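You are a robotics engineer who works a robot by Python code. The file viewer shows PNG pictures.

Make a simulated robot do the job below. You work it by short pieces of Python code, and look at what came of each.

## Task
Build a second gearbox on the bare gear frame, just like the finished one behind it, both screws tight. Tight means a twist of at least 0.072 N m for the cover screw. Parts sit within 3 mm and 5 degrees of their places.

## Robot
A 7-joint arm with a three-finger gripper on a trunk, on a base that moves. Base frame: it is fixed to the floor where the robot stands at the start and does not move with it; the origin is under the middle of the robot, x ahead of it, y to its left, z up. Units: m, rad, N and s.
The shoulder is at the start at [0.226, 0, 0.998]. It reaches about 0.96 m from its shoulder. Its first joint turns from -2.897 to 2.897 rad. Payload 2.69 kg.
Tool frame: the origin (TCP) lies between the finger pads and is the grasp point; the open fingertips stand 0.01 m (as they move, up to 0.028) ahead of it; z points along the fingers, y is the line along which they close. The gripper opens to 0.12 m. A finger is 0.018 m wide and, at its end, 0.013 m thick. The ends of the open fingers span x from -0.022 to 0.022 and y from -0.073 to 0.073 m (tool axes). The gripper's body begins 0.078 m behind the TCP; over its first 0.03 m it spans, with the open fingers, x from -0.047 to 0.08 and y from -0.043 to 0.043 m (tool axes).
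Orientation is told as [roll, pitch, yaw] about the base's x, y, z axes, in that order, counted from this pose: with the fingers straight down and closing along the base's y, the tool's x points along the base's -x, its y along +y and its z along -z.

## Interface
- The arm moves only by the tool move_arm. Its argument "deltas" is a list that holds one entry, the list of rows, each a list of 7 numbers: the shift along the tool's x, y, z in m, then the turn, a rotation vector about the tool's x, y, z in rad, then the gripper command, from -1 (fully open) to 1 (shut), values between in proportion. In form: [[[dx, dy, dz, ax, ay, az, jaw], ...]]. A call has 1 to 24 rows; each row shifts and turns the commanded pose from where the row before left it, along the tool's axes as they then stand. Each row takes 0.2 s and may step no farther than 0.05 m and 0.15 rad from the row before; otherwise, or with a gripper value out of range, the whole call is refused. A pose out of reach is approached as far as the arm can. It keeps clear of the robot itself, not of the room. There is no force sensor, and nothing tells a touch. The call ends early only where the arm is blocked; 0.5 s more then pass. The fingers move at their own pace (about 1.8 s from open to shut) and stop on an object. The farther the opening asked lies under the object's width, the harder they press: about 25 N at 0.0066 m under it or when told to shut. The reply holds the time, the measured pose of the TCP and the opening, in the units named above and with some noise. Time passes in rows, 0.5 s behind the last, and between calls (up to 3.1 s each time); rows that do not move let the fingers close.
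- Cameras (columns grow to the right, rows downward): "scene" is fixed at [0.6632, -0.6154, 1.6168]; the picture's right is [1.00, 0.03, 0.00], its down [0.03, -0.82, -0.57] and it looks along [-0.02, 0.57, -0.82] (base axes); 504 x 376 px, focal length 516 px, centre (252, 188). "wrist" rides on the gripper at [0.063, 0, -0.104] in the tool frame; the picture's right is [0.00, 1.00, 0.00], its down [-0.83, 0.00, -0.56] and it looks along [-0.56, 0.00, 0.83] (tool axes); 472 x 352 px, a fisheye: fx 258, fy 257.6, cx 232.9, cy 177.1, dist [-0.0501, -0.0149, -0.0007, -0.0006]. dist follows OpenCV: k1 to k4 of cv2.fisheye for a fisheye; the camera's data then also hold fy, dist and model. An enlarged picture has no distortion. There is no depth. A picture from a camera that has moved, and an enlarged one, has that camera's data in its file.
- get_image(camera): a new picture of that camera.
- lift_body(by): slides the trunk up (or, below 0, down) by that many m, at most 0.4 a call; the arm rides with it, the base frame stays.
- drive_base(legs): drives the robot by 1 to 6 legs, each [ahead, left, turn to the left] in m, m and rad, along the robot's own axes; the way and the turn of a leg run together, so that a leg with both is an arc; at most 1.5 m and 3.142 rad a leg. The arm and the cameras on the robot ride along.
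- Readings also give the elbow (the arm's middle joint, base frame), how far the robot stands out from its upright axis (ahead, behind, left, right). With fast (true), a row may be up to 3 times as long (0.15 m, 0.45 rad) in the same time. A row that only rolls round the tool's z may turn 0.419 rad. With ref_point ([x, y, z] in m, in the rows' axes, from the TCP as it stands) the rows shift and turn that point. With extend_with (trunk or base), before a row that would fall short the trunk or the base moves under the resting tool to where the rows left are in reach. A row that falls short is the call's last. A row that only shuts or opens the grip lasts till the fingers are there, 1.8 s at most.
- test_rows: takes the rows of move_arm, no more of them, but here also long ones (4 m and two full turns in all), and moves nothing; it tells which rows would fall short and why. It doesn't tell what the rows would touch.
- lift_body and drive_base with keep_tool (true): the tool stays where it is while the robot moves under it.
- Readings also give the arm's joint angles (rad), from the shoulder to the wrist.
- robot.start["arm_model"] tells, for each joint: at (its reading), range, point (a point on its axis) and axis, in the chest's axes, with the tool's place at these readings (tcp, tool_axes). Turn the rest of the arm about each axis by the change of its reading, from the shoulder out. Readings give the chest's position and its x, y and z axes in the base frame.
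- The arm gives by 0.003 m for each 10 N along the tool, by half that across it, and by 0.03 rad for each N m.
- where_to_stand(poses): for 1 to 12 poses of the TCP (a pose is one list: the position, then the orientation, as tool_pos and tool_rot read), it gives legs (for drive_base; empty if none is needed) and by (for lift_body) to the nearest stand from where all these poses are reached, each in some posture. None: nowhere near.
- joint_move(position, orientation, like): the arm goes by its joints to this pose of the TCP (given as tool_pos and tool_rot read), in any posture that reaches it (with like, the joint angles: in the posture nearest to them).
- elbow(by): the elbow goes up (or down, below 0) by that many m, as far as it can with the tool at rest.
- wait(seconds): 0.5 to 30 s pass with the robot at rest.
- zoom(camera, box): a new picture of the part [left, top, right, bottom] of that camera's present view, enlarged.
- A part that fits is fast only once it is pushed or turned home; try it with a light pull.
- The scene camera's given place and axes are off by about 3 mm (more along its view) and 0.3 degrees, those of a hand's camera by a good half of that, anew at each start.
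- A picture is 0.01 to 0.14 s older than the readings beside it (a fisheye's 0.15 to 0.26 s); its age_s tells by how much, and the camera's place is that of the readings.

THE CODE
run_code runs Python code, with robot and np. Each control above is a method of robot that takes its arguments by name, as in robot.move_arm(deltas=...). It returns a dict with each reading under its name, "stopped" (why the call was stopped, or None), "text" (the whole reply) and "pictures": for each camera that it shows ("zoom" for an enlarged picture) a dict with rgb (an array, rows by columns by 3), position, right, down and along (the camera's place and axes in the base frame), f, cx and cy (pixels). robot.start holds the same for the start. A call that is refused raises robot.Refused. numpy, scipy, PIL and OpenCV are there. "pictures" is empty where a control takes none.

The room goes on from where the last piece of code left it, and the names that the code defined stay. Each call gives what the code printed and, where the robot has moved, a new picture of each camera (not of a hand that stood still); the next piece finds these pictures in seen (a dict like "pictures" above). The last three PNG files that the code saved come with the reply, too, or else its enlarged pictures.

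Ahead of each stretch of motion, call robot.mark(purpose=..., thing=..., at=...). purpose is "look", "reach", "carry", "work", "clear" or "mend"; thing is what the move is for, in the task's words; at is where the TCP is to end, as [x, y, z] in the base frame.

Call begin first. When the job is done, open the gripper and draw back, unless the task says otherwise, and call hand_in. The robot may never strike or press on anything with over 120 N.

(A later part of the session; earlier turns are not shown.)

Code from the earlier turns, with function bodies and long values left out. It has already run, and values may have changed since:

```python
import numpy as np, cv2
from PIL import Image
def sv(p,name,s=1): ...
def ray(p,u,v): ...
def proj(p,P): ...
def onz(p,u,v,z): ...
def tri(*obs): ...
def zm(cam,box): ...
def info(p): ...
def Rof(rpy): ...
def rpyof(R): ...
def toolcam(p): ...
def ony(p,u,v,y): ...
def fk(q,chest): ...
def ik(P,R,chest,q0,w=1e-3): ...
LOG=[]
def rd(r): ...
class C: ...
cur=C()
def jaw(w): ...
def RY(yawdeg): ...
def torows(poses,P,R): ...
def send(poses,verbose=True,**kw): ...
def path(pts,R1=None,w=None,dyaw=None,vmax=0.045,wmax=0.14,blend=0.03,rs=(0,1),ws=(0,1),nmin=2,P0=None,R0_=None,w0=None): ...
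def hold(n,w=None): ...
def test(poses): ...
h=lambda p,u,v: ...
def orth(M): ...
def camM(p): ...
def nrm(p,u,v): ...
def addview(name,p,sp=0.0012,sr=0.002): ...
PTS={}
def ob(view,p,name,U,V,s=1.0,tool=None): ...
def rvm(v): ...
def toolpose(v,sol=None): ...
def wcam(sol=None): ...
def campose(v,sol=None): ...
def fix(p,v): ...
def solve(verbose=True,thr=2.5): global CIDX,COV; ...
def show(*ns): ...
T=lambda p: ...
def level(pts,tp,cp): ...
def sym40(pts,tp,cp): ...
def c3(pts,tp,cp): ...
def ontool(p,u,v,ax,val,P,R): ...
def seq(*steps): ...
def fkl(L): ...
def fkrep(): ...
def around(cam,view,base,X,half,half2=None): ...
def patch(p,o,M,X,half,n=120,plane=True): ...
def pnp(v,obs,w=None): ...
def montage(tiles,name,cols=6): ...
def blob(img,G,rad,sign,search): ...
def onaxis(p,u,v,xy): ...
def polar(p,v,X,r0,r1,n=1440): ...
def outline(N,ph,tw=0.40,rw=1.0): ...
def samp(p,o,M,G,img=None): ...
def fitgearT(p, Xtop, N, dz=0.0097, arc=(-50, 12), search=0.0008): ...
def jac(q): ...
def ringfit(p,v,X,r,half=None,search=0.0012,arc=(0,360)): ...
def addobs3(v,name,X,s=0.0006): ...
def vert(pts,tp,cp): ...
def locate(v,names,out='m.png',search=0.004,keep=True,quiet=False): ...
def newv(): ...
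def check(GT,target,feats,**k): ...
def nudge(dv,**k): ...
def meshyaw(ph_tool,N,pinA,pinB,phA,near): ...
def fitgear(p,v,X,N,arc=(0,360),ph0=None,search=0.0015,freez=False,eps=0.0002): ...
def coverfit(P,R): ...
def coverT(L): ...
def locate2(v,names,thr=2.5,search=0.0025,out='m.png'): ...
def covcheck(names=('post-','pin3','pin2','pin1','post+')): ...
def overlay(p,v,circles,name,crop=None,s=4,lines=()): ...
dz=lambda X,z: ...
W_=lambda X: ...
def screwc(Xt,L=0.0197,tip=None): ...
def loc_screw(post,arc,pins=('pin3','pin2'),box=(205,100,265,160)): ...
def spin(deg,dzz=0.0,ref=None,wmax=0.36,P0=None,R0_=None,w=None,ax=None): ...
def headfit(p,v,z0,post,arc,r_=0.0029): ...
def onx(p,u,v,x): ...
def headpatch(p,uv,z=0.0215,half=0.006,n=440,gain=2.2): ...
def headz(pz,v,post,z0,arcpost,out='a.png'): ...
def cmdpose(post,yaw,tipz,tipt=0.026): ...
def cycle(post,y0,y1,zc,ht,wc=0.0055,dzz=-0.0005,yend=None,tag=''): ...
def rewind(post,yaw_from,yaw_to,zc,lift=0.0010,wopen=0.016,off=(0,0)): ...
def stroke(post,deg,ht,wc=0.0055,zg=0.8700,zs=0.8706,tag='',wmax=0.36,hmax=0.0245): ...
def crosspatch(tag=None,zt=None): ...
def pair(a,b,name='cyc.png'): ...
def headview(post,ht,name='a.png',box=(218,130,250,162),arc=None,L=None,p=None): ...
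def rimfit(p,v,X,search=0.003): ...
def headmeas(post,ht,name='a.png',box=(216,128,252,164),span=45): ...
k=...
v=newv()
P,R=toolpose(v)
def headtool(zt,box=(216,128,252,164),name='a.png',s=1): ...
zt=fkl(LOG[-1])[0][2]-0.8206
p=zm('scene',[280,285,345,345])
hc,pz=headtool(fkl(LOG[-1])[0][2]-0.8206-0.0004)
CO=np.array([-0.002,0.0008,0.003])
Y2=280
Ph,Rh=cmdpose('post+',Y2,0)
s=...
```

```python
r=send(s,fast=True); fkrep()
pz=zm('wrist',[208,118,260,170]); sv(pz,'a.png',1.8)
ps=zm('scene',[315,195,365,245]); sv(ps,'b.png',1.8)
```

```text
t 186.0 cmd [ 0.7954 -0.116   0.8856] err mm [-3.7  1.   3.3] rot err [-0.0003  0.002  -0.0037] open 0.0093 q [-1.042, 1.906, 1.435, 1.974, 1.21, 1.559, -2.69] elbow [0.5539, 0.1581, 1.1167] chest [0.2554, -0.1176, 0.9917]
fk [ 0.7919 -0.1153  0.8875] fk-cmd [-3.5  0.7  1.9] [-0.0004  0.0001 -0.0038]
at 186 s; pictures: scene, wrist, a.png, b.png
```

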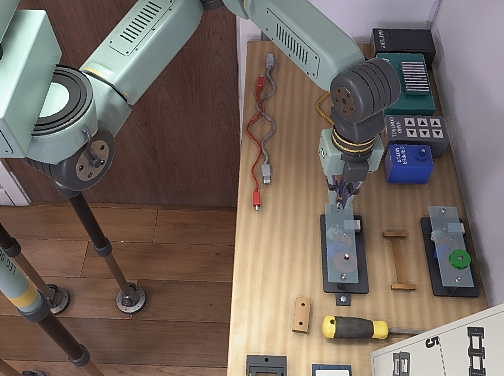

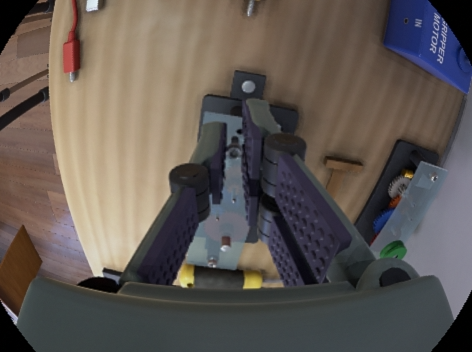

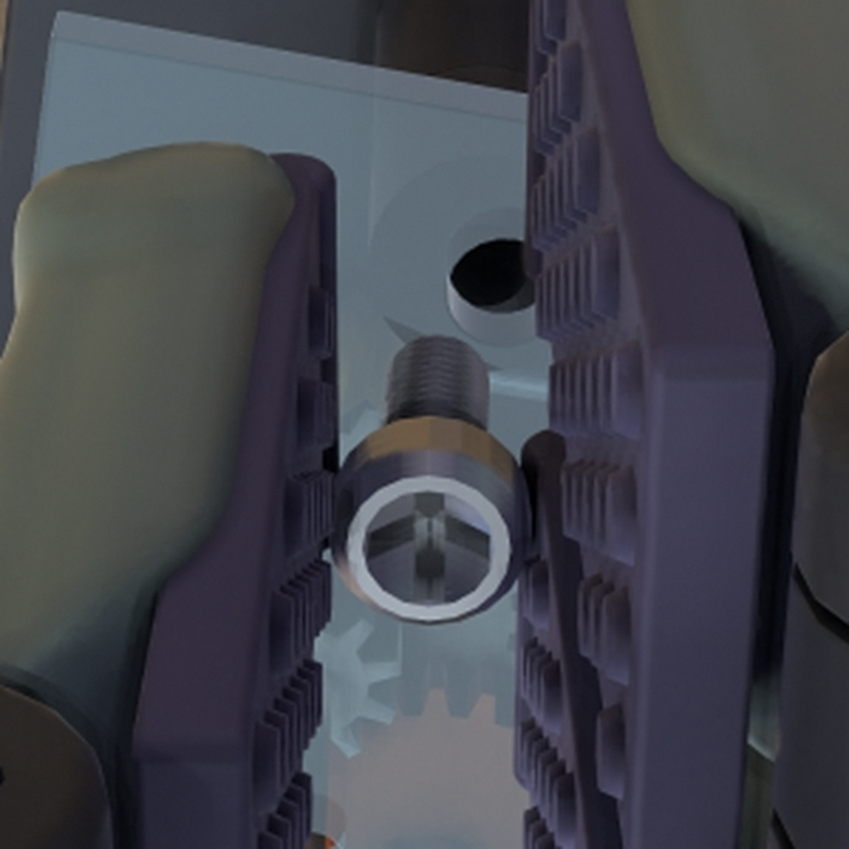

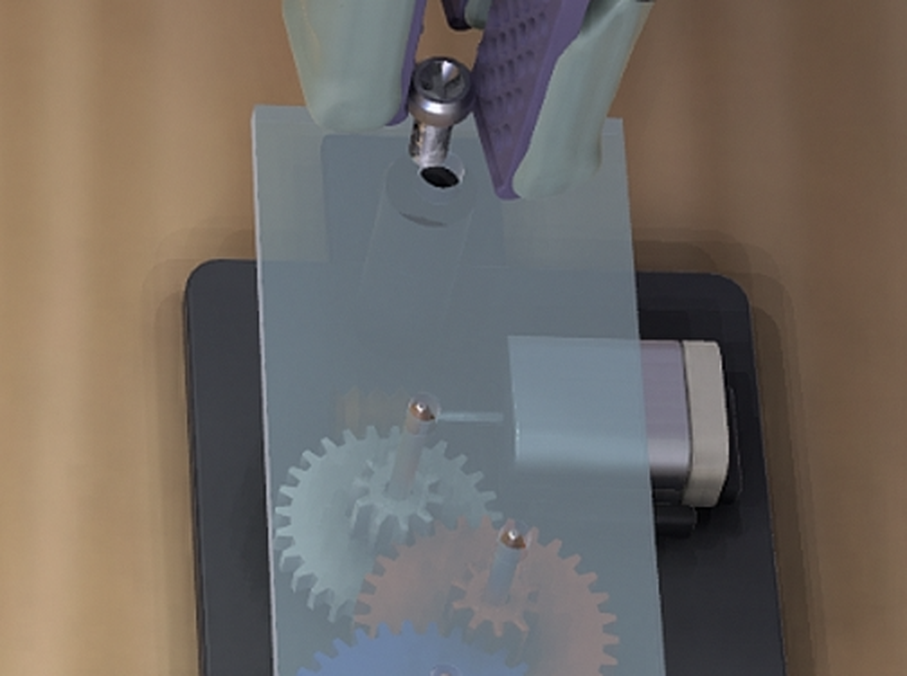

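```python
v=newv(); P,R=locate(v,['pin2','pin3','rivet+'],keep=False)
o,M=campose(v); pw=fix(pz,v); pS=fix(ps,'S'); k=1/1.8
print('post+ in wrist',np.array(proj(pw,PTS['post+']))*1.8,'in scene',np.array(proj(pS,PTS['post+']))*1.8)
hc,sh=rimfit(pz,'T',np.array([-0.0069,-0.0004,0.0213]),0.001); print('head in tool',hc*1e3,np.array(proj(fix(pz,'T'),hc))*1.8)
H=P+R@hc; print('head',H,'in scene',np.array(proj(pS,H))*1.8)
print('tri head',tri([(pw,429*k,547*k),(pS,441*k,77*k)]))
print('tri tip',tri([(pw,438*k,378*k),(pS,429*k,157*k)]))
print('tri cover hole',tri([(pw,503*k,292*k),(pS,441*k,171*k)]))
print('tri post',tri([(pw,499*k,258*k),(pS,432*k,186*k)]))
T=H+[0,0,-0.0175]
overlay(pz,v,[(PTS['post+'],0.006,'magenta'),(PTS['post+'],0.0025,'magenta'),(np.r_[PTS['post+'][:2],0.844],0.00275,'cyan'),(T,0.0025,'yellow'),(H,0.0034,'red')],'a.png',s=3)
overlay(ps,'S',[(PTS['post+'],0.006,'magenta'),(np.r_[PTS['post+'][:2],0.844],0.00275,'cyan'),(T,0.0025,'yellow'),(H,0.0034,'red')],'b.png',s=5)
```

```text
Traceback (most recent call last):
  File "code122", line 1, in <module>
    v=newv(); P,R=locate(v,['pin2','pin3','rivet+'],keep=False)
                  ~~~~~~^^^^^^^^^^^^^^^^^^^^^^^^^^^^^^^^^^^^^^^
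  File "code44", line 19, in locate
    X,sc,(j,i)=blob(img,G,RAD[KIND[n]],-1 if 'hole' in KIND[n] else 1,search if it==0 else 0.0012); sg=0.0005
                              ~~~~^^^
KeyError: 'rivet+'
at 186 s; pictures: 629_zoom.png, 630_zoom.png, 631_zoom.png
```

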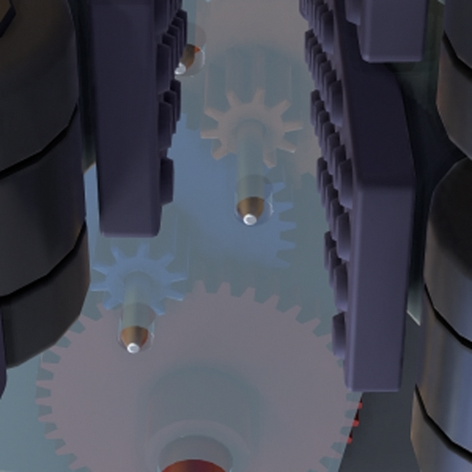

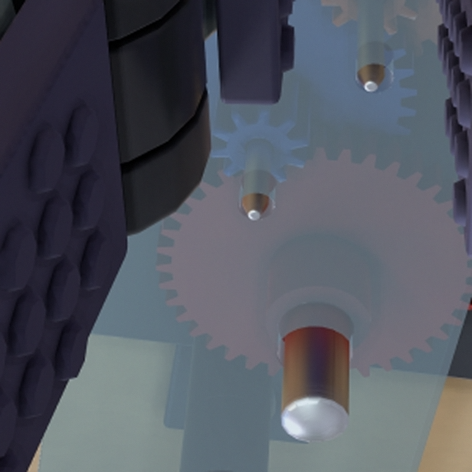

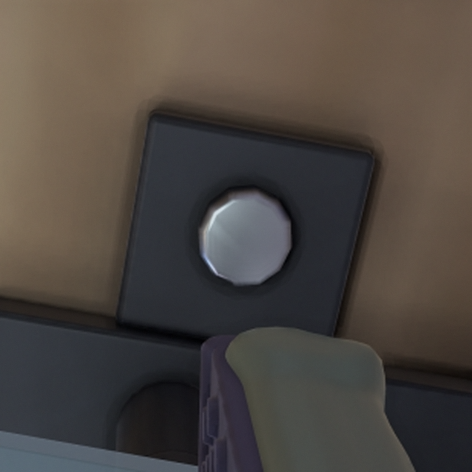

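```python
v,P,R,pz_=loc_screw('post+',(100,215),pins=('pin3','pin2'),box=(208,118,260,170))
def insview(v,pz,ps,hc=None):
    P,R=toolpose(v); pw=fix(pz,v); pS=fix(ps,'S')
    if hc is None: hc,sh=rimfit(pz,'T',np.array([-0.0069,-0.0004,0.0213]),0.001)
    H=P+R@hc; T=H+[0,0,-0.0175]; print('head in tool',(hc*1e3).round(2),'head',H,'off post mm',((H-PTS['post+'])*1e3).round(2))
    overlay(pz,v,[(PTS['post+'],0.006,'magenta'),(PTS['post+'],0.0025,'magenta'),(np.r_[PTS['post+'][:2],0.844],0.00275,'cyan'),(T,0.0025,'yellow'),(H,0.0034,'red')],'a.png',s=3)
    overlay(ps,'S',[(PTS['post+'],0.006,'magenta'),(np.r_[PTS['post+'][:2],0.844],0.00275,'cyan'),(T,0.0025,'yellow'),(H,0.0034,'red')],'b.png',s=5)
    return H,hc
H,hc2=insview(v,pz,ps)
pw=fix(pz,v); pS=fix(ps,'S'); k=1/1.8
print('tri head',tri([(pw,429*k,547*k),(pS,441*k,77*k)]))
print('tri tip',tri([(pw,438*k,378*k),(pS,429*k,157*k)]))
print('tri cover hole',tri([(pw,503*k,292*k),(pS,441*k,171*k)]))
print('tri post',tri([(pw,499*k,258*k),(pS,432*k,186*k)]))
```

```text
v69 [0.3 0.2 0.4] [ 0.7905 -0.1169  0.8891] [-0.002  -0.0023 -1.3955] minus cmd [-4.83 -0.95  3.5 ]
head in tool [-7.06 -0.07 21.3 ] head [ 0.7917 -0.124   0.8678] off post mm [-2.61 -1.92 27.49]
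Traceback (most recent call last):
  File "code123", line 11, in <module>
    print('tri head',tri([(pw,429*k,547*k),(pS,441*k,77*k)]))
                     ~~~^^^^^^^^^^^^^^^^^^^^^^^^^^^^^^^^^^^^
  File "code4", line 27, in tri
    for p,u,v in obs:
        ^^^^^
ValueError: not enough values to unpack (expected 3, got 2)
at 186 s; pictures: m.png, a.png, b.png
```

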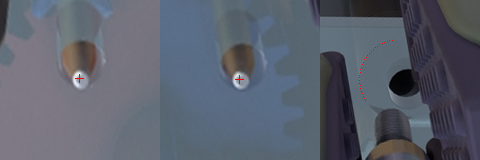

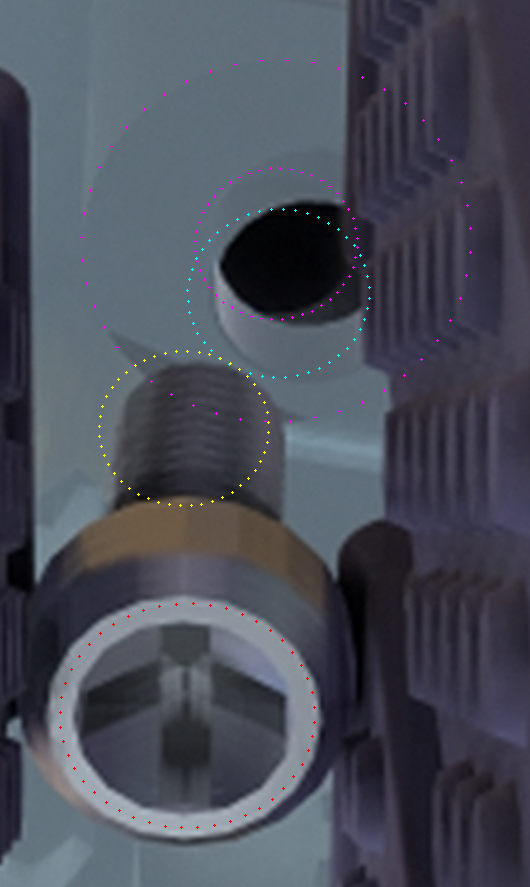

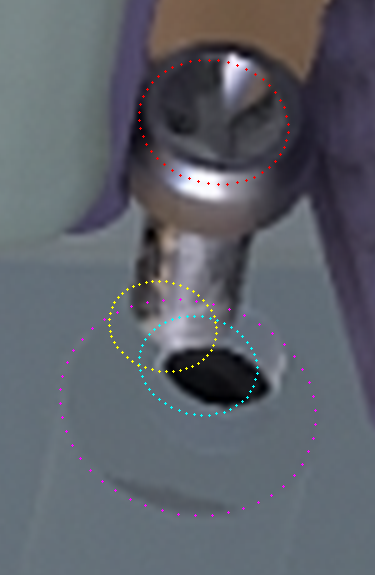

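```python
r=send(seq(dict(pts=[cur.P+[0.0020,0.0015,-0.0042]],nmin=3),('hold',2))); fkrep()
ps=zm('scene',[315,195,365,245])
v,P,R,pz=loc_screw('post+',(100,180),pins=('pin3','pin2'),box=(208,118,260,170))
H,hc2=insview(v,pz,ps,hc2)
```

```text
t 187.1 cmd [ 0.7974 -0.1145  0.8814] err mm [-4.4  0.6  1.8] rot err [-0.0018 -0.0013 -0.0067] open 0.0093 q [-1.037, 1.901, 1.445, 1.969, 1.218, 1.553, -2.683] elbow [0.5576, 0.1581, 1.115] chest [0.2554, -0.1176, 0.9917]
fk [ 0.7946 -0.1152  0.8835] fk-cmd [-2.8 -0.7  2.1] [-0.0016 -0.0003 -0.008 ]
v70 [0.2 0.7 1.7] [ 0.7937 -0.1156  0.8833] [ 0.0002 -0.0031 -1.3954] minus cmd [-3.7  -1.08  1.94]
head in tool [-7.06 -0.07 21.3 ] head [ 0.7948 -0.1226  0.8621] off post mm [ 0.57 -0.56 21.74]
at 187 s; pictures: scene, wrist, m.png, a.png, b.png
```

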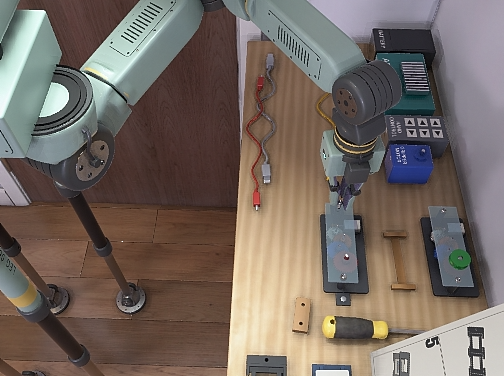

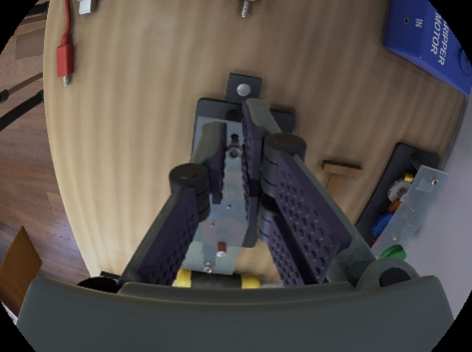

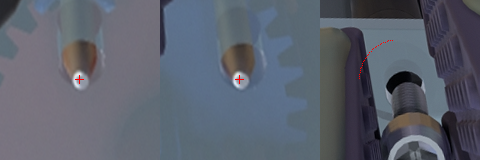

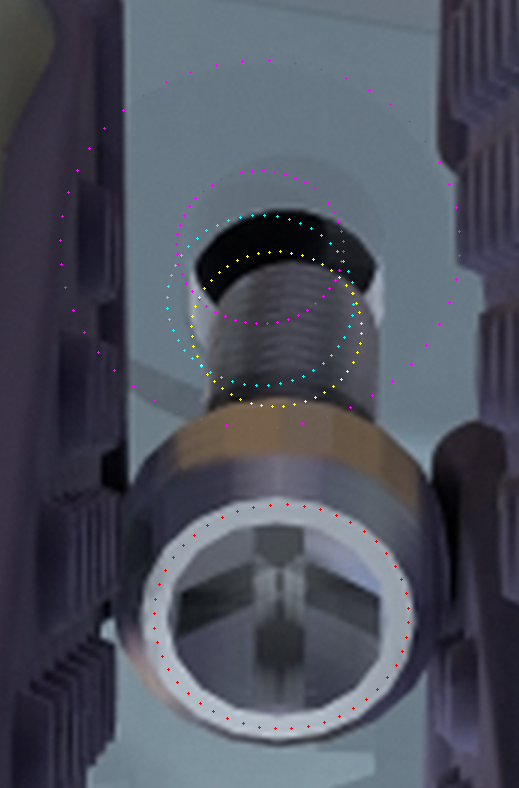

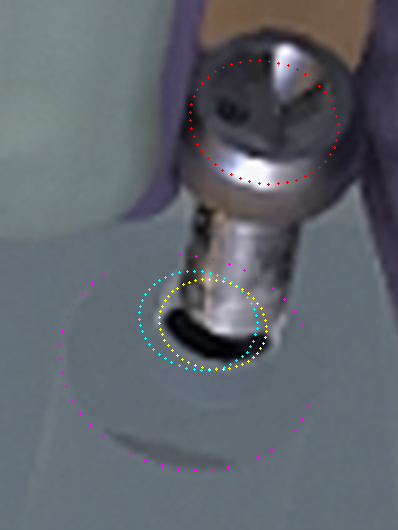

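```python
r=send(seq(dict(pts=[cur.P+[-0.0004,0,-0.0025],cur.P+[-0.0007,0,-0.0070]],nmin=4),('hold',2))); fkrep()
ps=zm('scene',[315,195,365,245])
v,P,R,pz=loc_screw('post+',(60,150),pins=('pin3','pin2'),box=(208,118,260,170))
H,hc_=insview(v,pz,ps)
```

```text
t 188.4 cmd [ 0.7967 -0.1145  0.8744] err mm [-2.2  0.9  3.6] rot err [-0.0015 -0.0033 -0.0067] open 0.0093 q [-1.037, 1.895, 1.456, 1.972, 1.229, 1.545, -2.684] elbow [0.5572, 0.1584, 1.1121] chest [0.2553, -0.1176, 0.9917]
fk [ 0.7955 -0.1142  0.878 ] fk-cmd [-1.2  0.3  3.6] [-0.0007 -0.0014 -0.0065]
v71 [0.1 0.1 0.2] [ 0.7945 -0.1152  0.8789] [-0.0005 -0.0039 -1.3974] minus cmd [-2.15 -0.68  4.49]
head in tool [-7.07 -0.06 21.3 ] head [ 0.7957 -0.1222  0.8576] off post mm [ 1.41 -0.19 17.29]
at 188 s; pictures: scene, wrist, m.png, a.png, b.png
```

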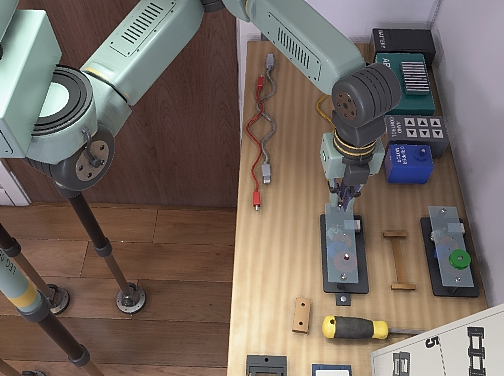

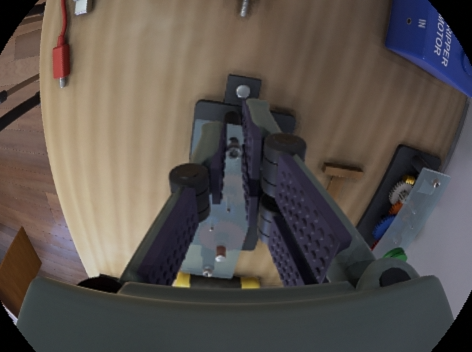

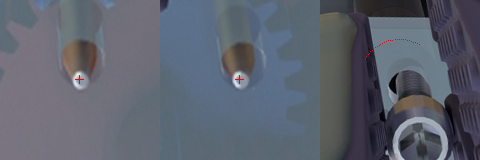

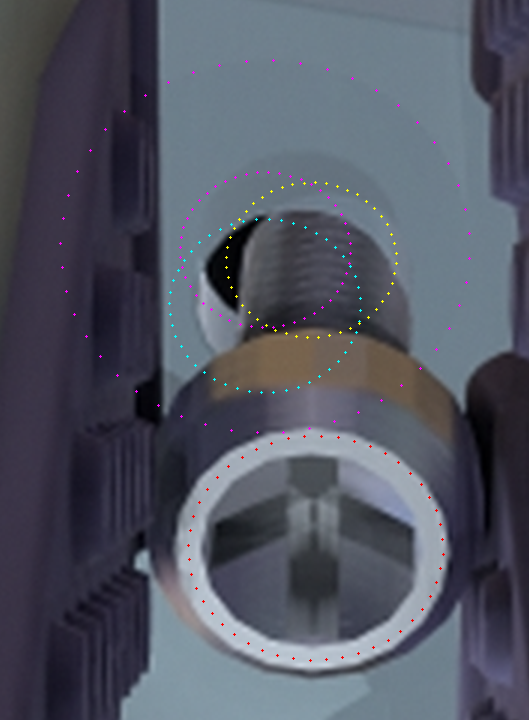

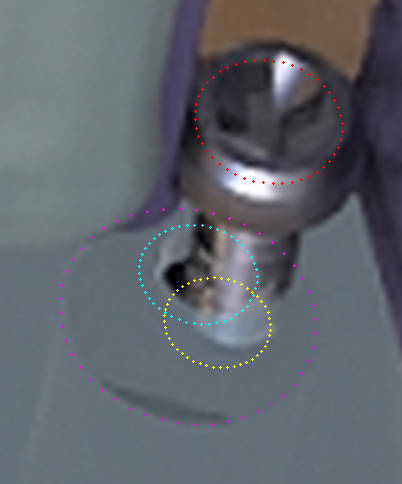

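```python
r=send(seq(dict(pts=[cur.P+[-0.0018,0,0.0012]],nmin=2),('hold',2))); fkrep()
ps=zm('scene',[315,195,365,245])
v,P,R,pz=loc_screw('post+',(60,150),pins=('pin3','pin2'),box=(208,118,260,170))
H,hc_=insview(v,pz,ps)
```

```text
t 189.3 cmd [ 0.7949 -0.1145  0.8756] err mm [-4.1  0.3  2.2] rot err [-0.0006 -0.0021 -0.0047] open 0.0093 q [-1.044, 1.897, 1.452, 1.983, 1.227, 1.543, -2.69] elbow [0.5549, 0.1639, 1.1101] chest [0.2555, -0.1177, 0.9916]
fk [ 0.7926 -0.1142  0.8782] fk-cmd [-2.2  0.3  2.6] [-0.0009 -0.0026 -0.0051]
v72 [0.3 1.3 3.3] [ 0.7919 -0.1158  0.8782] [ 0.0033 -0.0021 -1.3948] minus cmd [-2.91 -1.3   2.6 ]
head in tool [-6.91 -0.21 21.3 ] head [ 0.793  -0.1227  0.8569] off post mm [-1.24 -0.62 16.58]
at 189 s; pictures: scene, wrist, m.png, a.png, b.png
```

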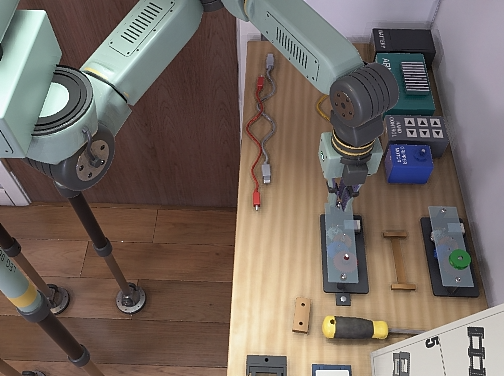

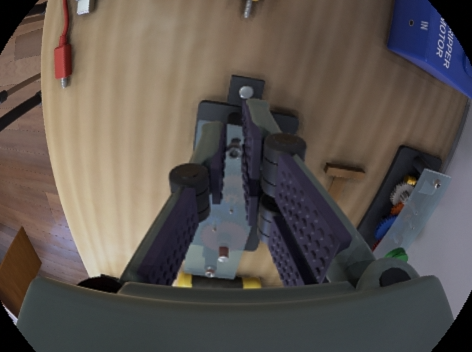

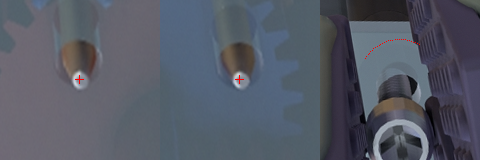

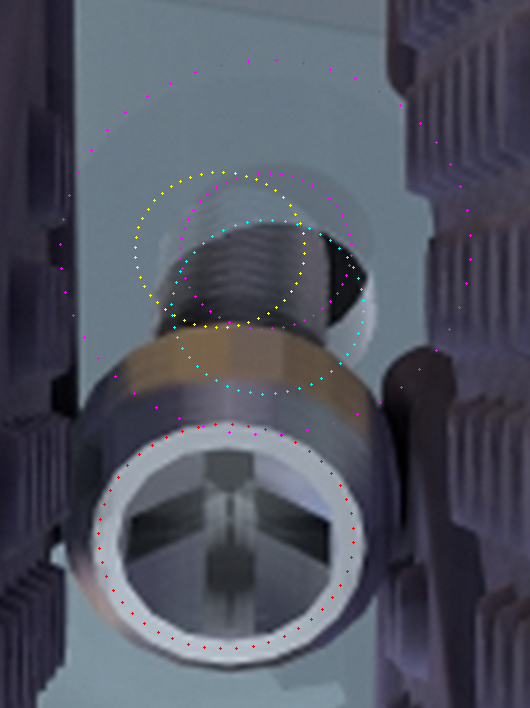

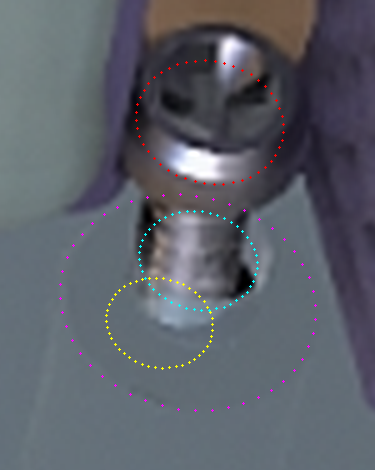

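```python
r=send(seq(dict(pts=[cur.P+[-0.0002,0,-0.0075]],nmin=4),('hold',2))); fkrep()
ps=zm('scene',[315,195,365,245])
v,P,R,pz=loc_screw('post+',(60,150),pins=('pin3','pin2'),box=(208,118,260,170))
H,hc_=insview(v,pz,ps)
```

```text
t 190.6 cmd [ 0.7947 -0.1145  0.8681] err mm [-2.5 -0.1  6.2] rot err [-0.003  -0.0005  0.0023] open 0.0089 q [-1.042, 1.88, 1.456, 1.984, 1.239, 1.546, -2.7] elbow [0.5574, 0.1596, 1.106] chest [0.2551, -0.1176, 0.9922]
fk [ 0.7925 -0.1139  0.8738] fk-cmd [-2.2  0.6  5.7] [-0.004   0.0008  0.0029]
v73 [0.9 3.  1.5] [ 0.7913 -0.1172  0.8741] [-0.0011 -0.0065 -1.3882] minus cmd [-3.39 -2.72  5.96]
head in tool [-7.94 -0.14 21.3 ] head [ 0.7926 -0.1252  0.8528] off post mm [-1.68 -3.15 12.49]
at 191 s; pictures: scene, wrist, m.png, a.png, b.png
```

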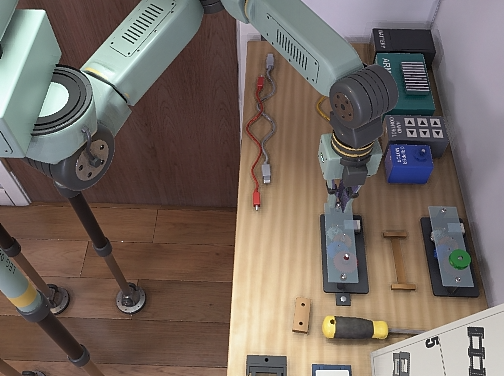

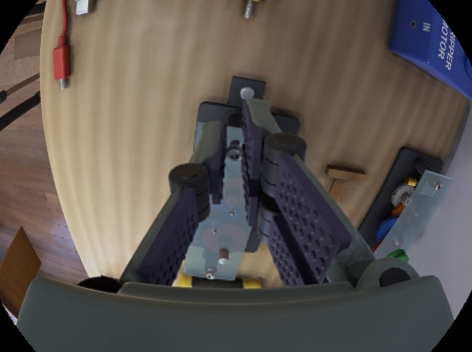

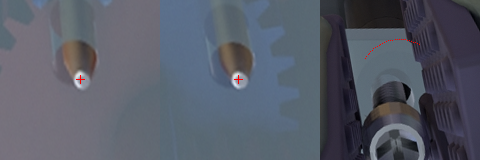

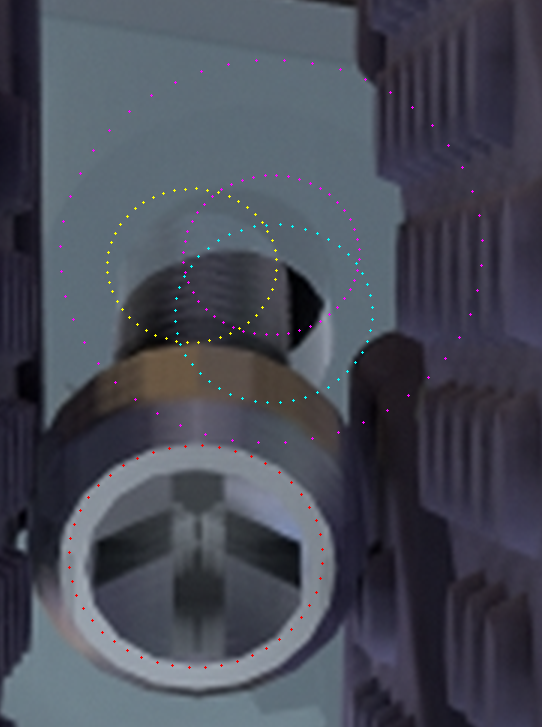

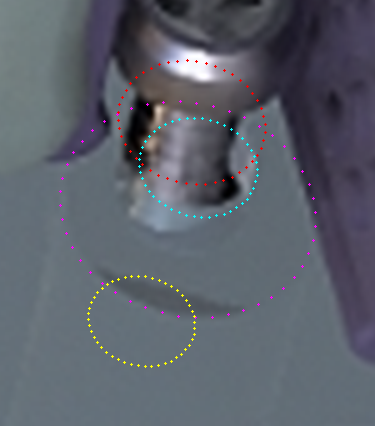

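```python
ps=zm('scene',[331,195,353,217]); sv(ps,'b.png',2)
pz=zm('wrist',[216,128,252,164]); im=pz['rgb'].astype(float); im=np.clip((im-40)*2.2,0,255).astype(np.uint8); Image.fromarray(im).resize((944,944),Image.LANCZOS).save('a.png')
```

```text
at 191 s; pictures: b.png, a.png
```

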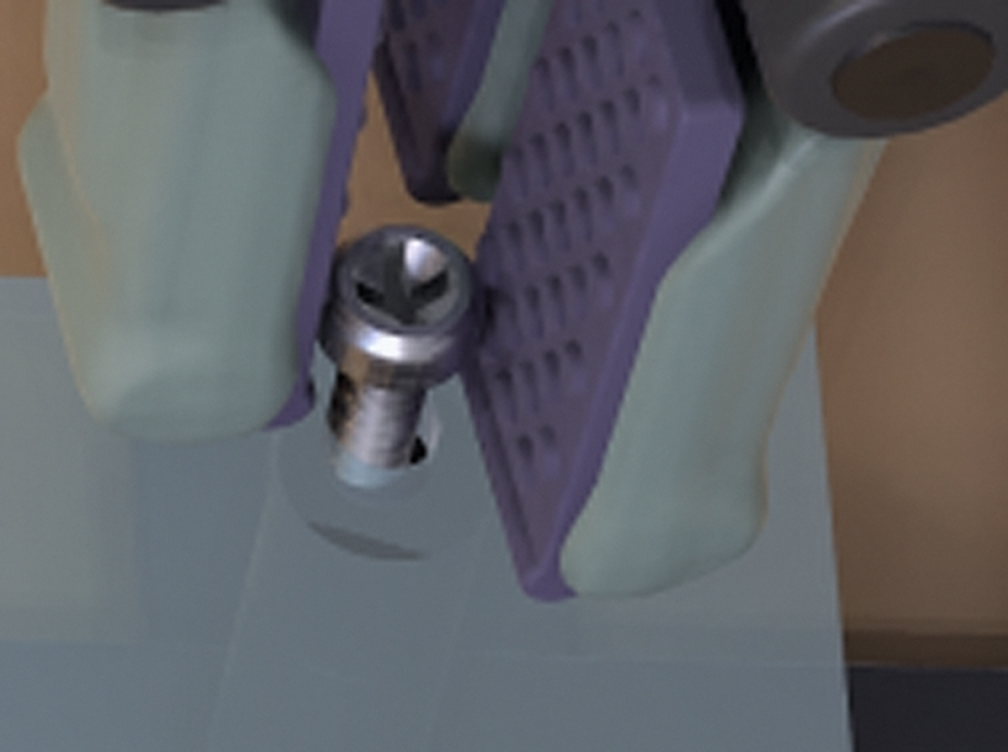

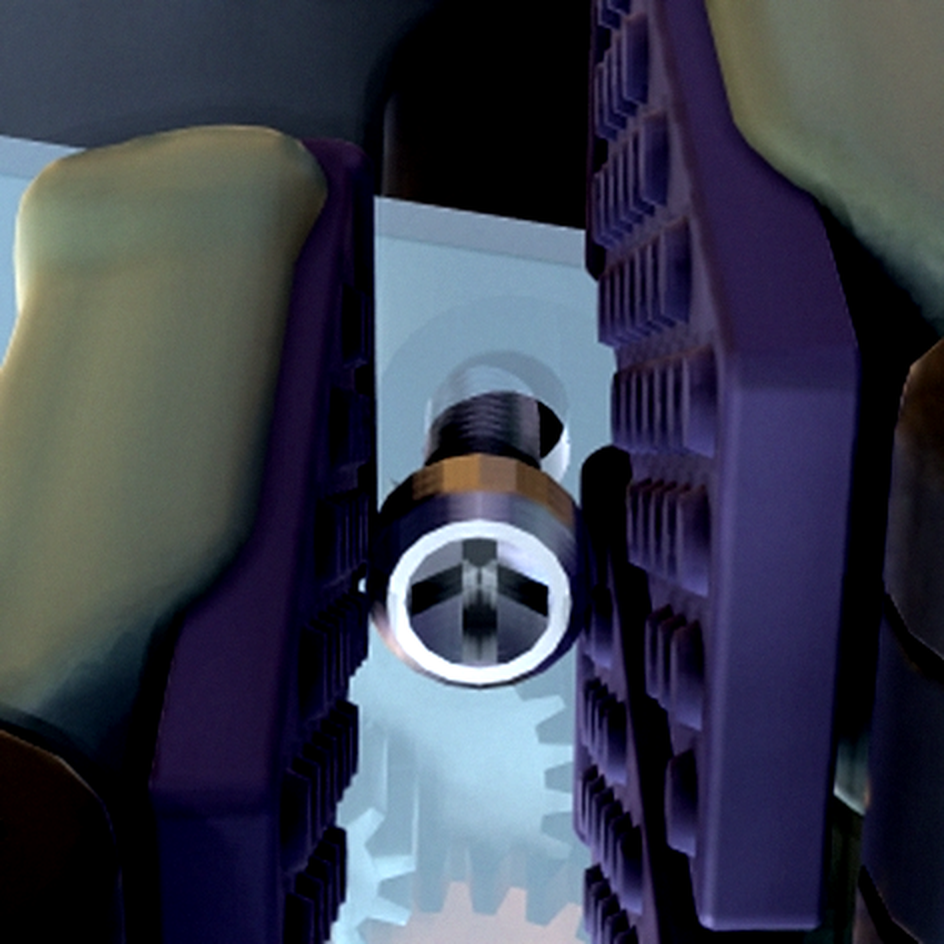

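```python
robot.mark(purpose='mend',thing='cover screw 2',at=[0.7937,-0.115,0.873])
r=send(seq(dict(pts=[cur.P+[0.0012,0,0.0016]],nmin=2),('hold',2))); fkrep()
def look2():
    ps=zm('scene',[331,195,353,217]); sv(ps,'b.png',2)
    pz=zm('wrist',[216,128,252,164]); im=pz['rgb'].astype(float); im=np.clip((im-40)*2.2,0,255).astype(np.uint8); Image.fromarray(im).resize((944,944),Image.LANCZOS).save('a.png')
look2()
```

```text
t 191.5 cmd [ 0.7959 -0.1145  0.8697] err mm [-3.2 -0.1  4.5] rot err [-0.0035  0.0024  0.0003] open 0.0089 q [-1.038, 1.881, 1.457, 1.979, 1.237, 1.55, -2.697] elbow [0.5556, 0.1604, 1.1051] chest [0.2551, -0.1176, 0.9922]
fk [ 0.7931 -0.114   0.8742] fk-cmd [-2.8  0.5  4.5] [-0.0018  0.0042  0.001 ]
at 192 s; pictures: scene, wrist, b.png, a.png
```

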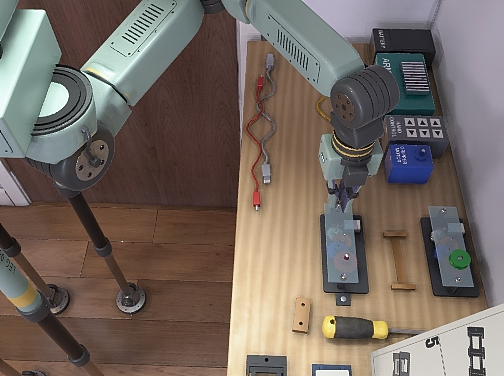

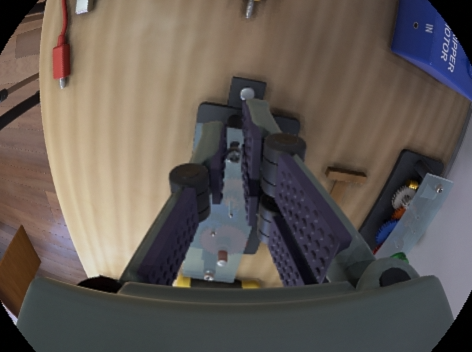

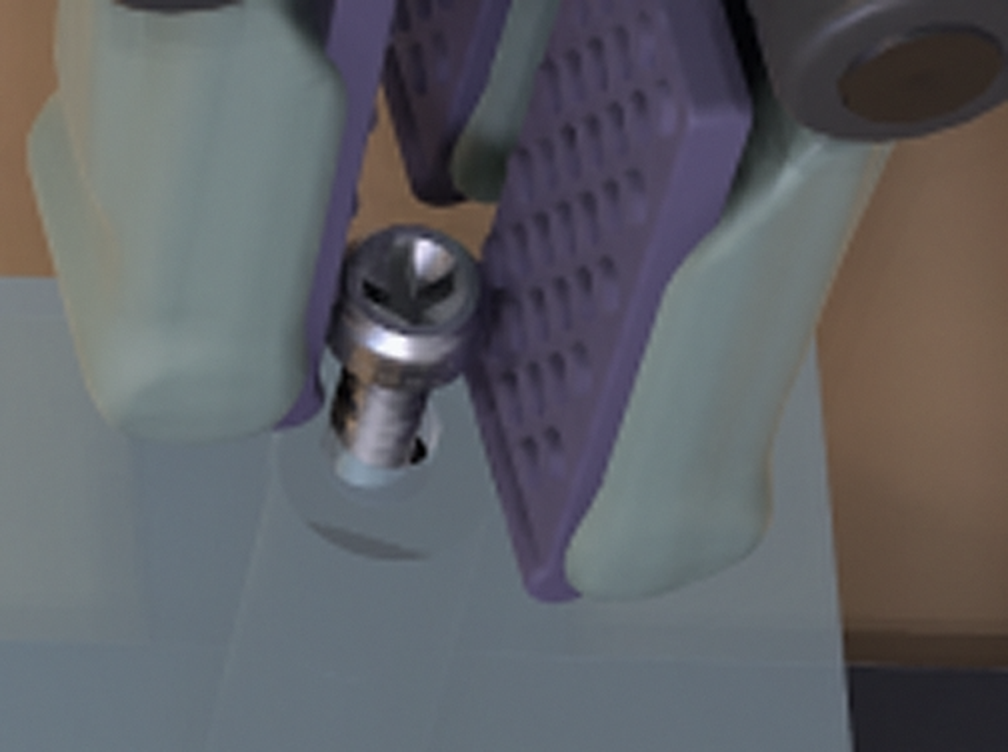

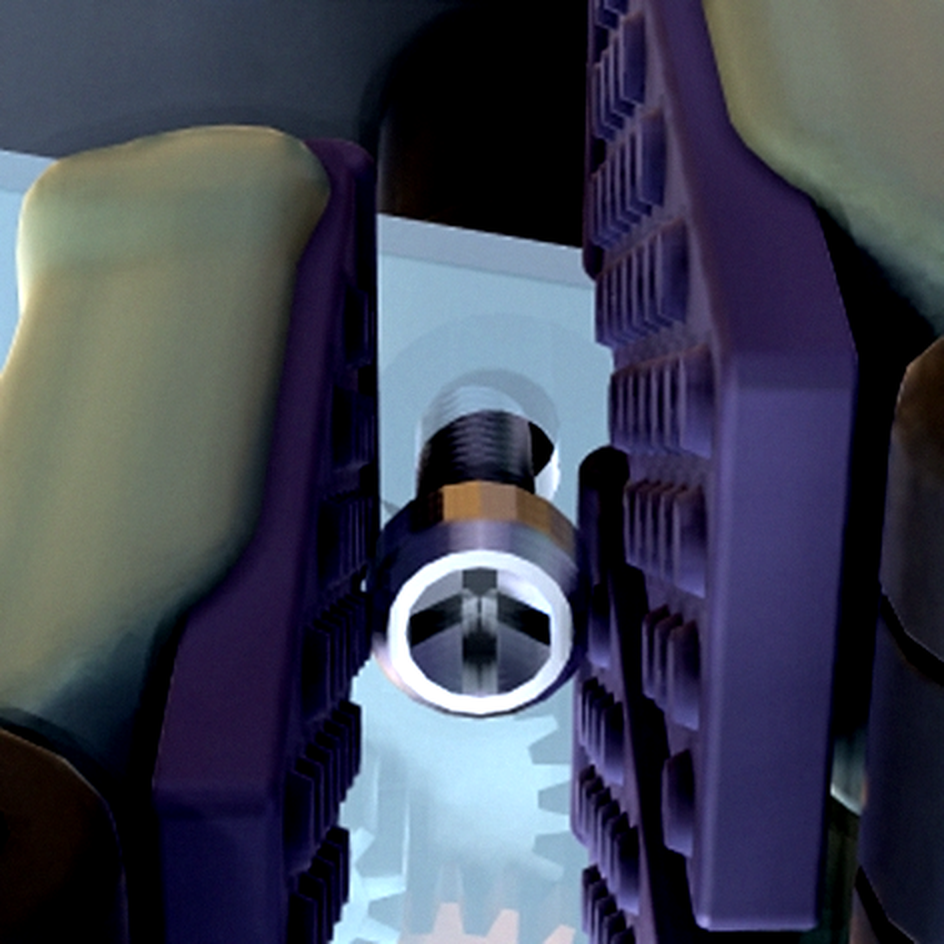

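```python
pz=zm('wrist',[216,128,252,164]); pT=fix(pz,'T')
for zt in (0.0155,0.0165,0.0175): print(zt,onz(pT,480/2,633/2,zt)*1e3, 'tip',onz(pT,475/2,428/2,zt+0.0175)*1e3,'post',onz(pT,505/2,432/2,zt+0.0175)*1e3)
ps=zm('scene',[331,195,353,217]); pS=fix(ps,'S')
print('scene head',onz(pS,414/2,279/2,0.858),'tip',onz(pS,368/2,460/2,0.8405),'post',np.array(proj(pS,PTS['post+']))*2)
print('scene finger B tip corner',onz(pS,540/2,598/2,0.847),'thumb',onz(pS,300/2,428/2,0.847))
```

```text
0.0155 [-6.3212 -0.1076 15.5   ] tip [-6.2341 -0.1833 33.    ] post [-6.4266  1.0976 33.    ]
0.0165 [-6.8893 -0.0986 16.5   ] tip [-6.7284 -0.1761 34.    ] post [-6.9223  1.1143 34.    ]
0.0175 [-7.4574 -0.0896 17.5   ] tip [-7.2227 -0.1688 35.    ] post [-7.418  1.131 35.   ]
scene head [ 0.7937 -0.1209  0.858 ] tip [ 0.7934 -0.1216  0.8405] post [382.9466 469.1642]
scene finger B tip corner [ 0.8012 -0.1343  0.847 ] thumb [ 0.7887 -0.1237  0.847 ]
at 192 s; pictures: 670_zoom.png, 671_zoom.png
```

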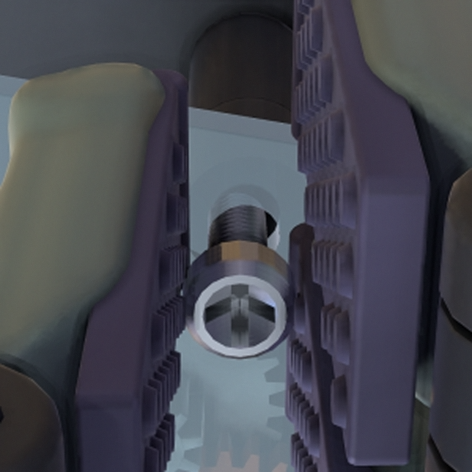

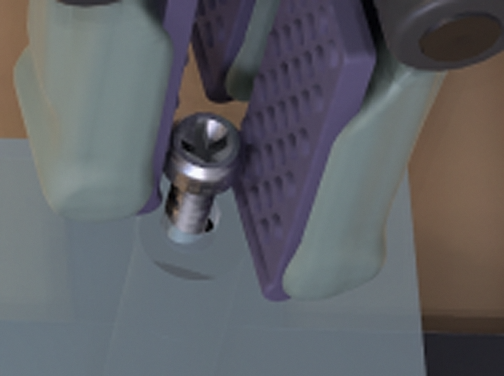

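```python
r=send(seq(dict(pts=[cur.P+[0.0003,0,0.0030]],nmin=2),('hold',2))); fkrep(); look2()
```

```text
t 192.4 cmd [ 0.7962 -0.1145  0.8727] err mm [-3.4  0.4  2.1] rot err [-0.0035  0.0024  0.0003] open 0.0089 q [-1.04, 1.883, 1.454, 1.981, 1.236, 1.55, -2.698] elbow [0.5576, 0.1622, 1.1081] chest [0.2554, -0.1176, 0.9922]
fk [ 0.7929 -0.114   0.8753] fk-cmd [-3.2  0.5  2.6] [-0.0016  0.0023  0.0012]
at 192 s; pictures: scene, wrist, b.png, a.png
```

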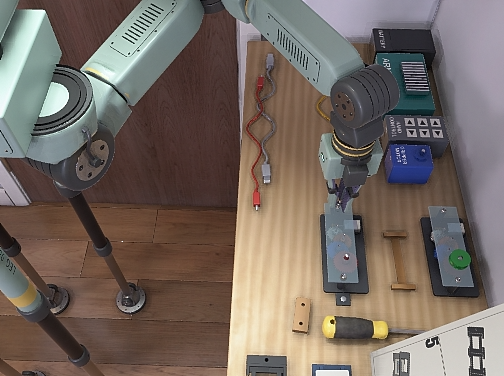

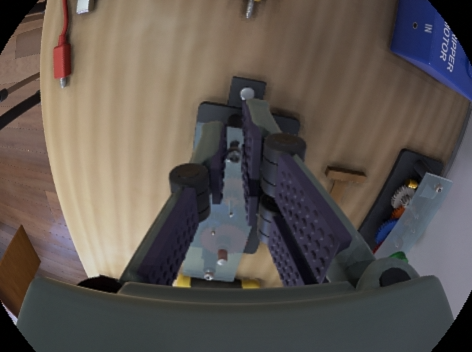

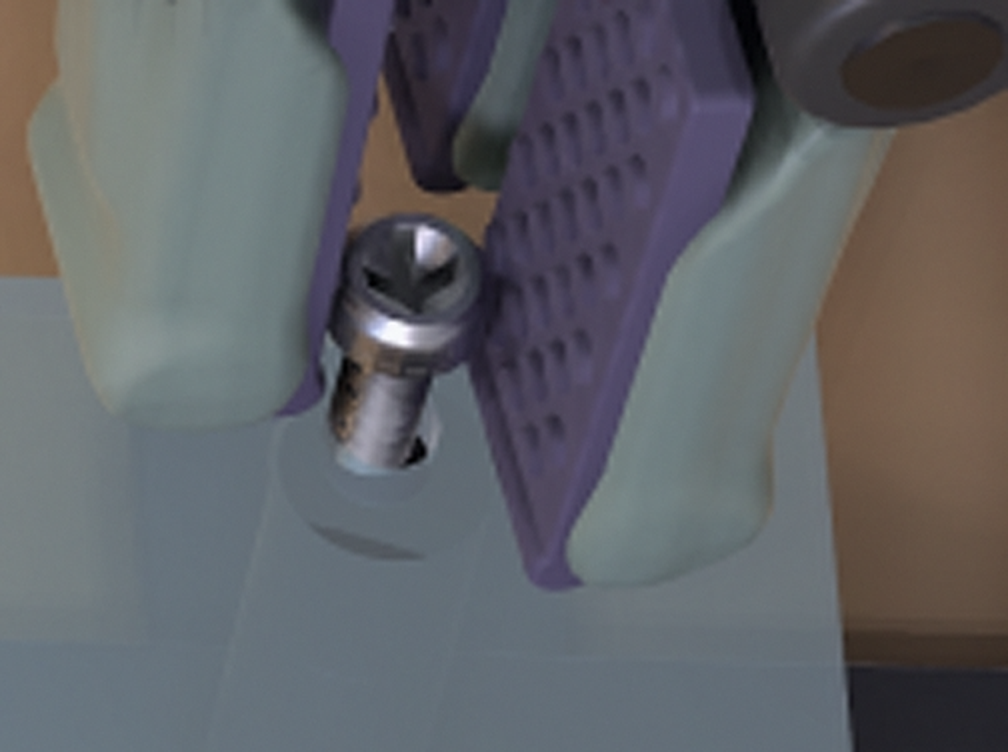

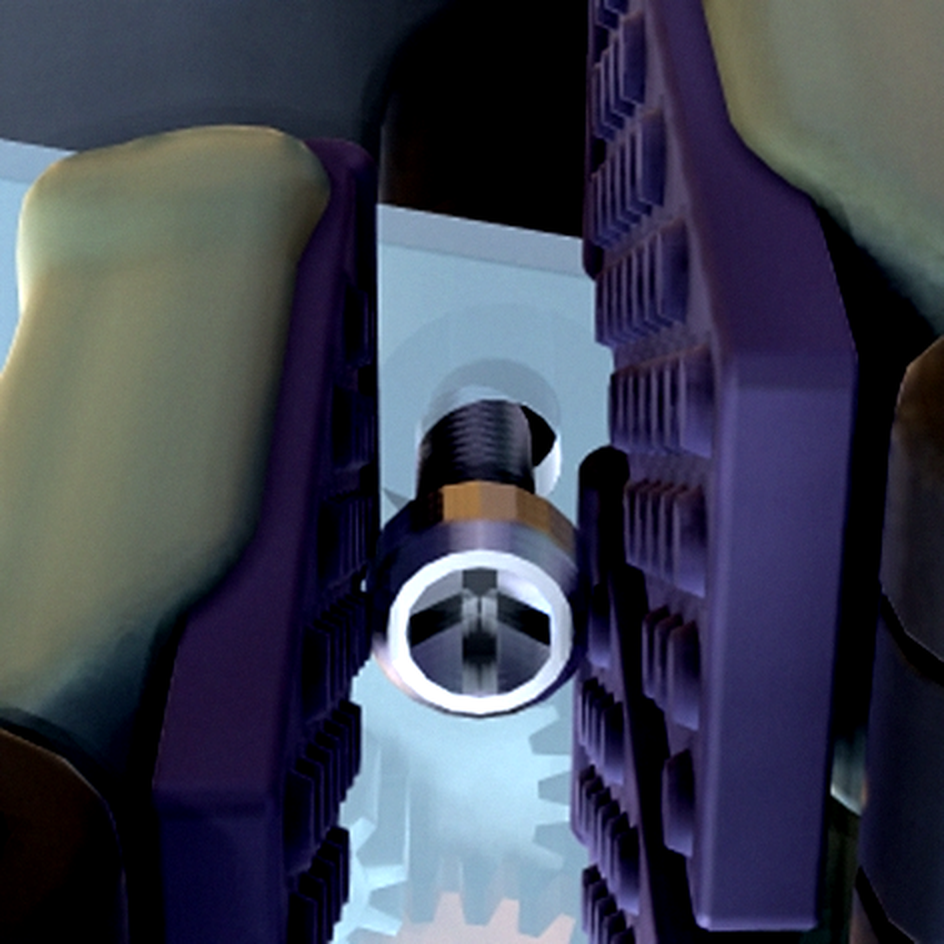

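```python
r=send(seq(dict(pts=[cur.P+[0.0010,0,0.0]],nmin=2),('hold',1))); fkrep(); look2()
```

```text
t 193.2 cmd [ 0.7972 -0.1145  0.8727] err mm [-3.6  0.5  2.9] rot err [-0.0035  0.0024  0.0003] open 0.0089 q [-1.038, 1.883, 1.454, 1.976, 1.234, 1.552, -2.697] elbow [0.5545, 0.162, 1.1091] chest [0.2555, -0.1176, 0.9922]
fk [ 0.7939 -0.1139  0.8758] fk-cmd [-3.3  0.6  3.1] [-0.0024  0.0042  0.003 ]
at 193 s; pictures: scene, wrist, b.png, a.png
```

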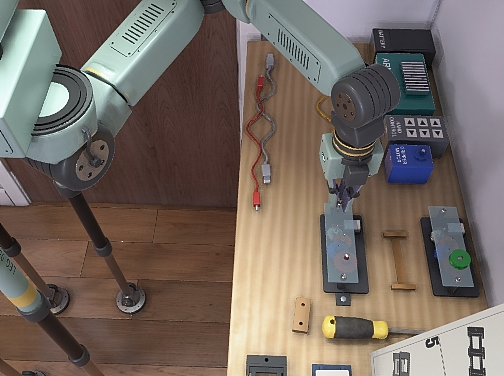

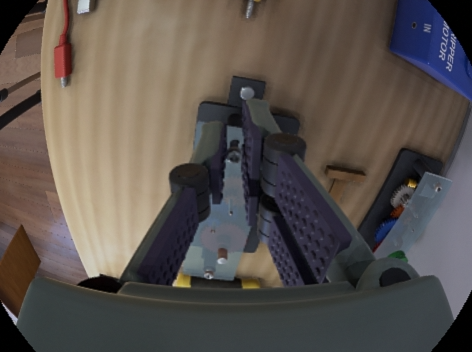

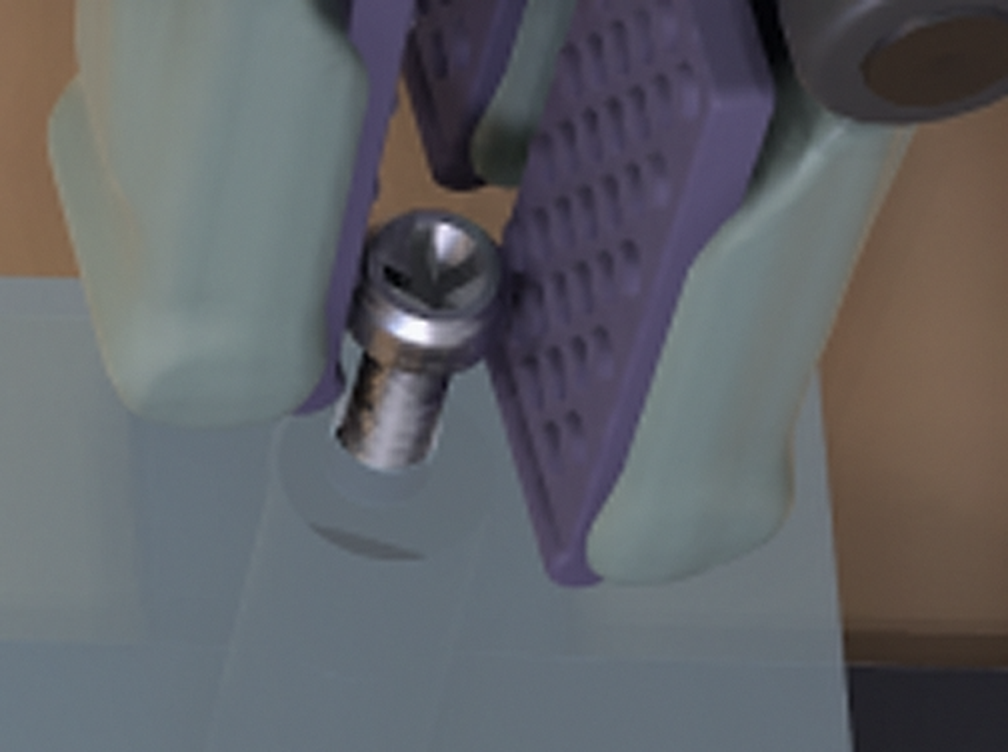

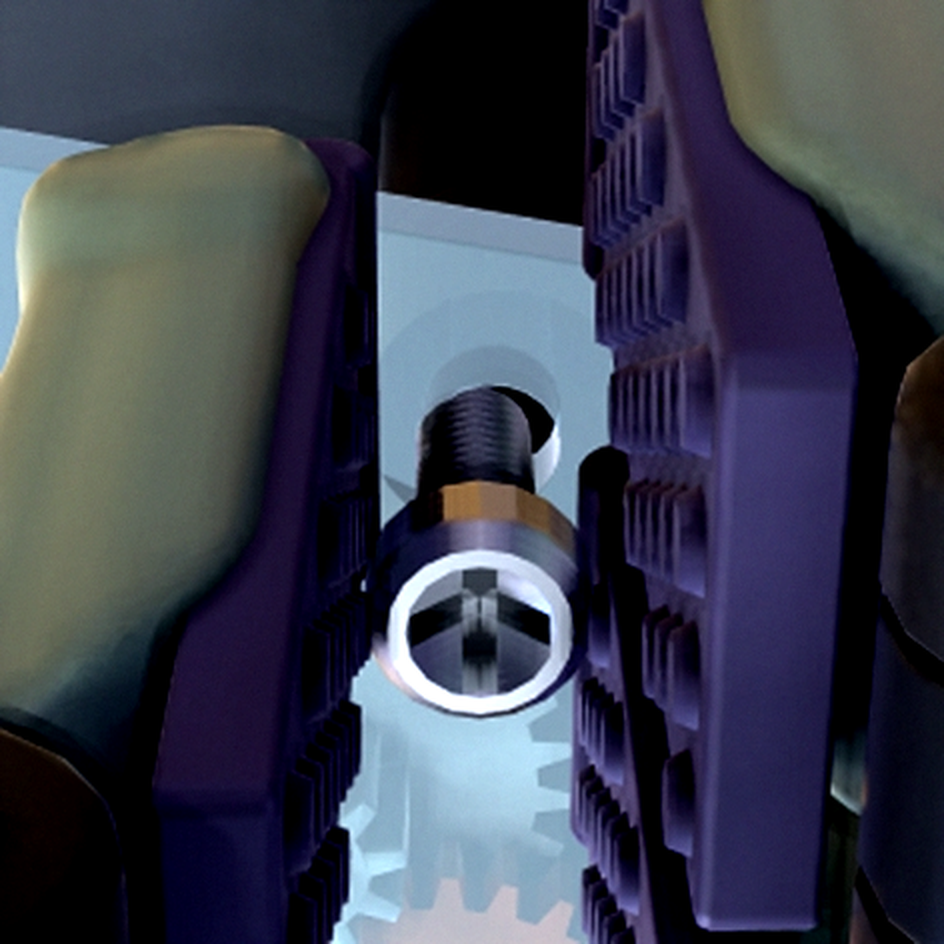

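```python
look2()
```

```text
at 193 s; pictures: b.png, a.png
```

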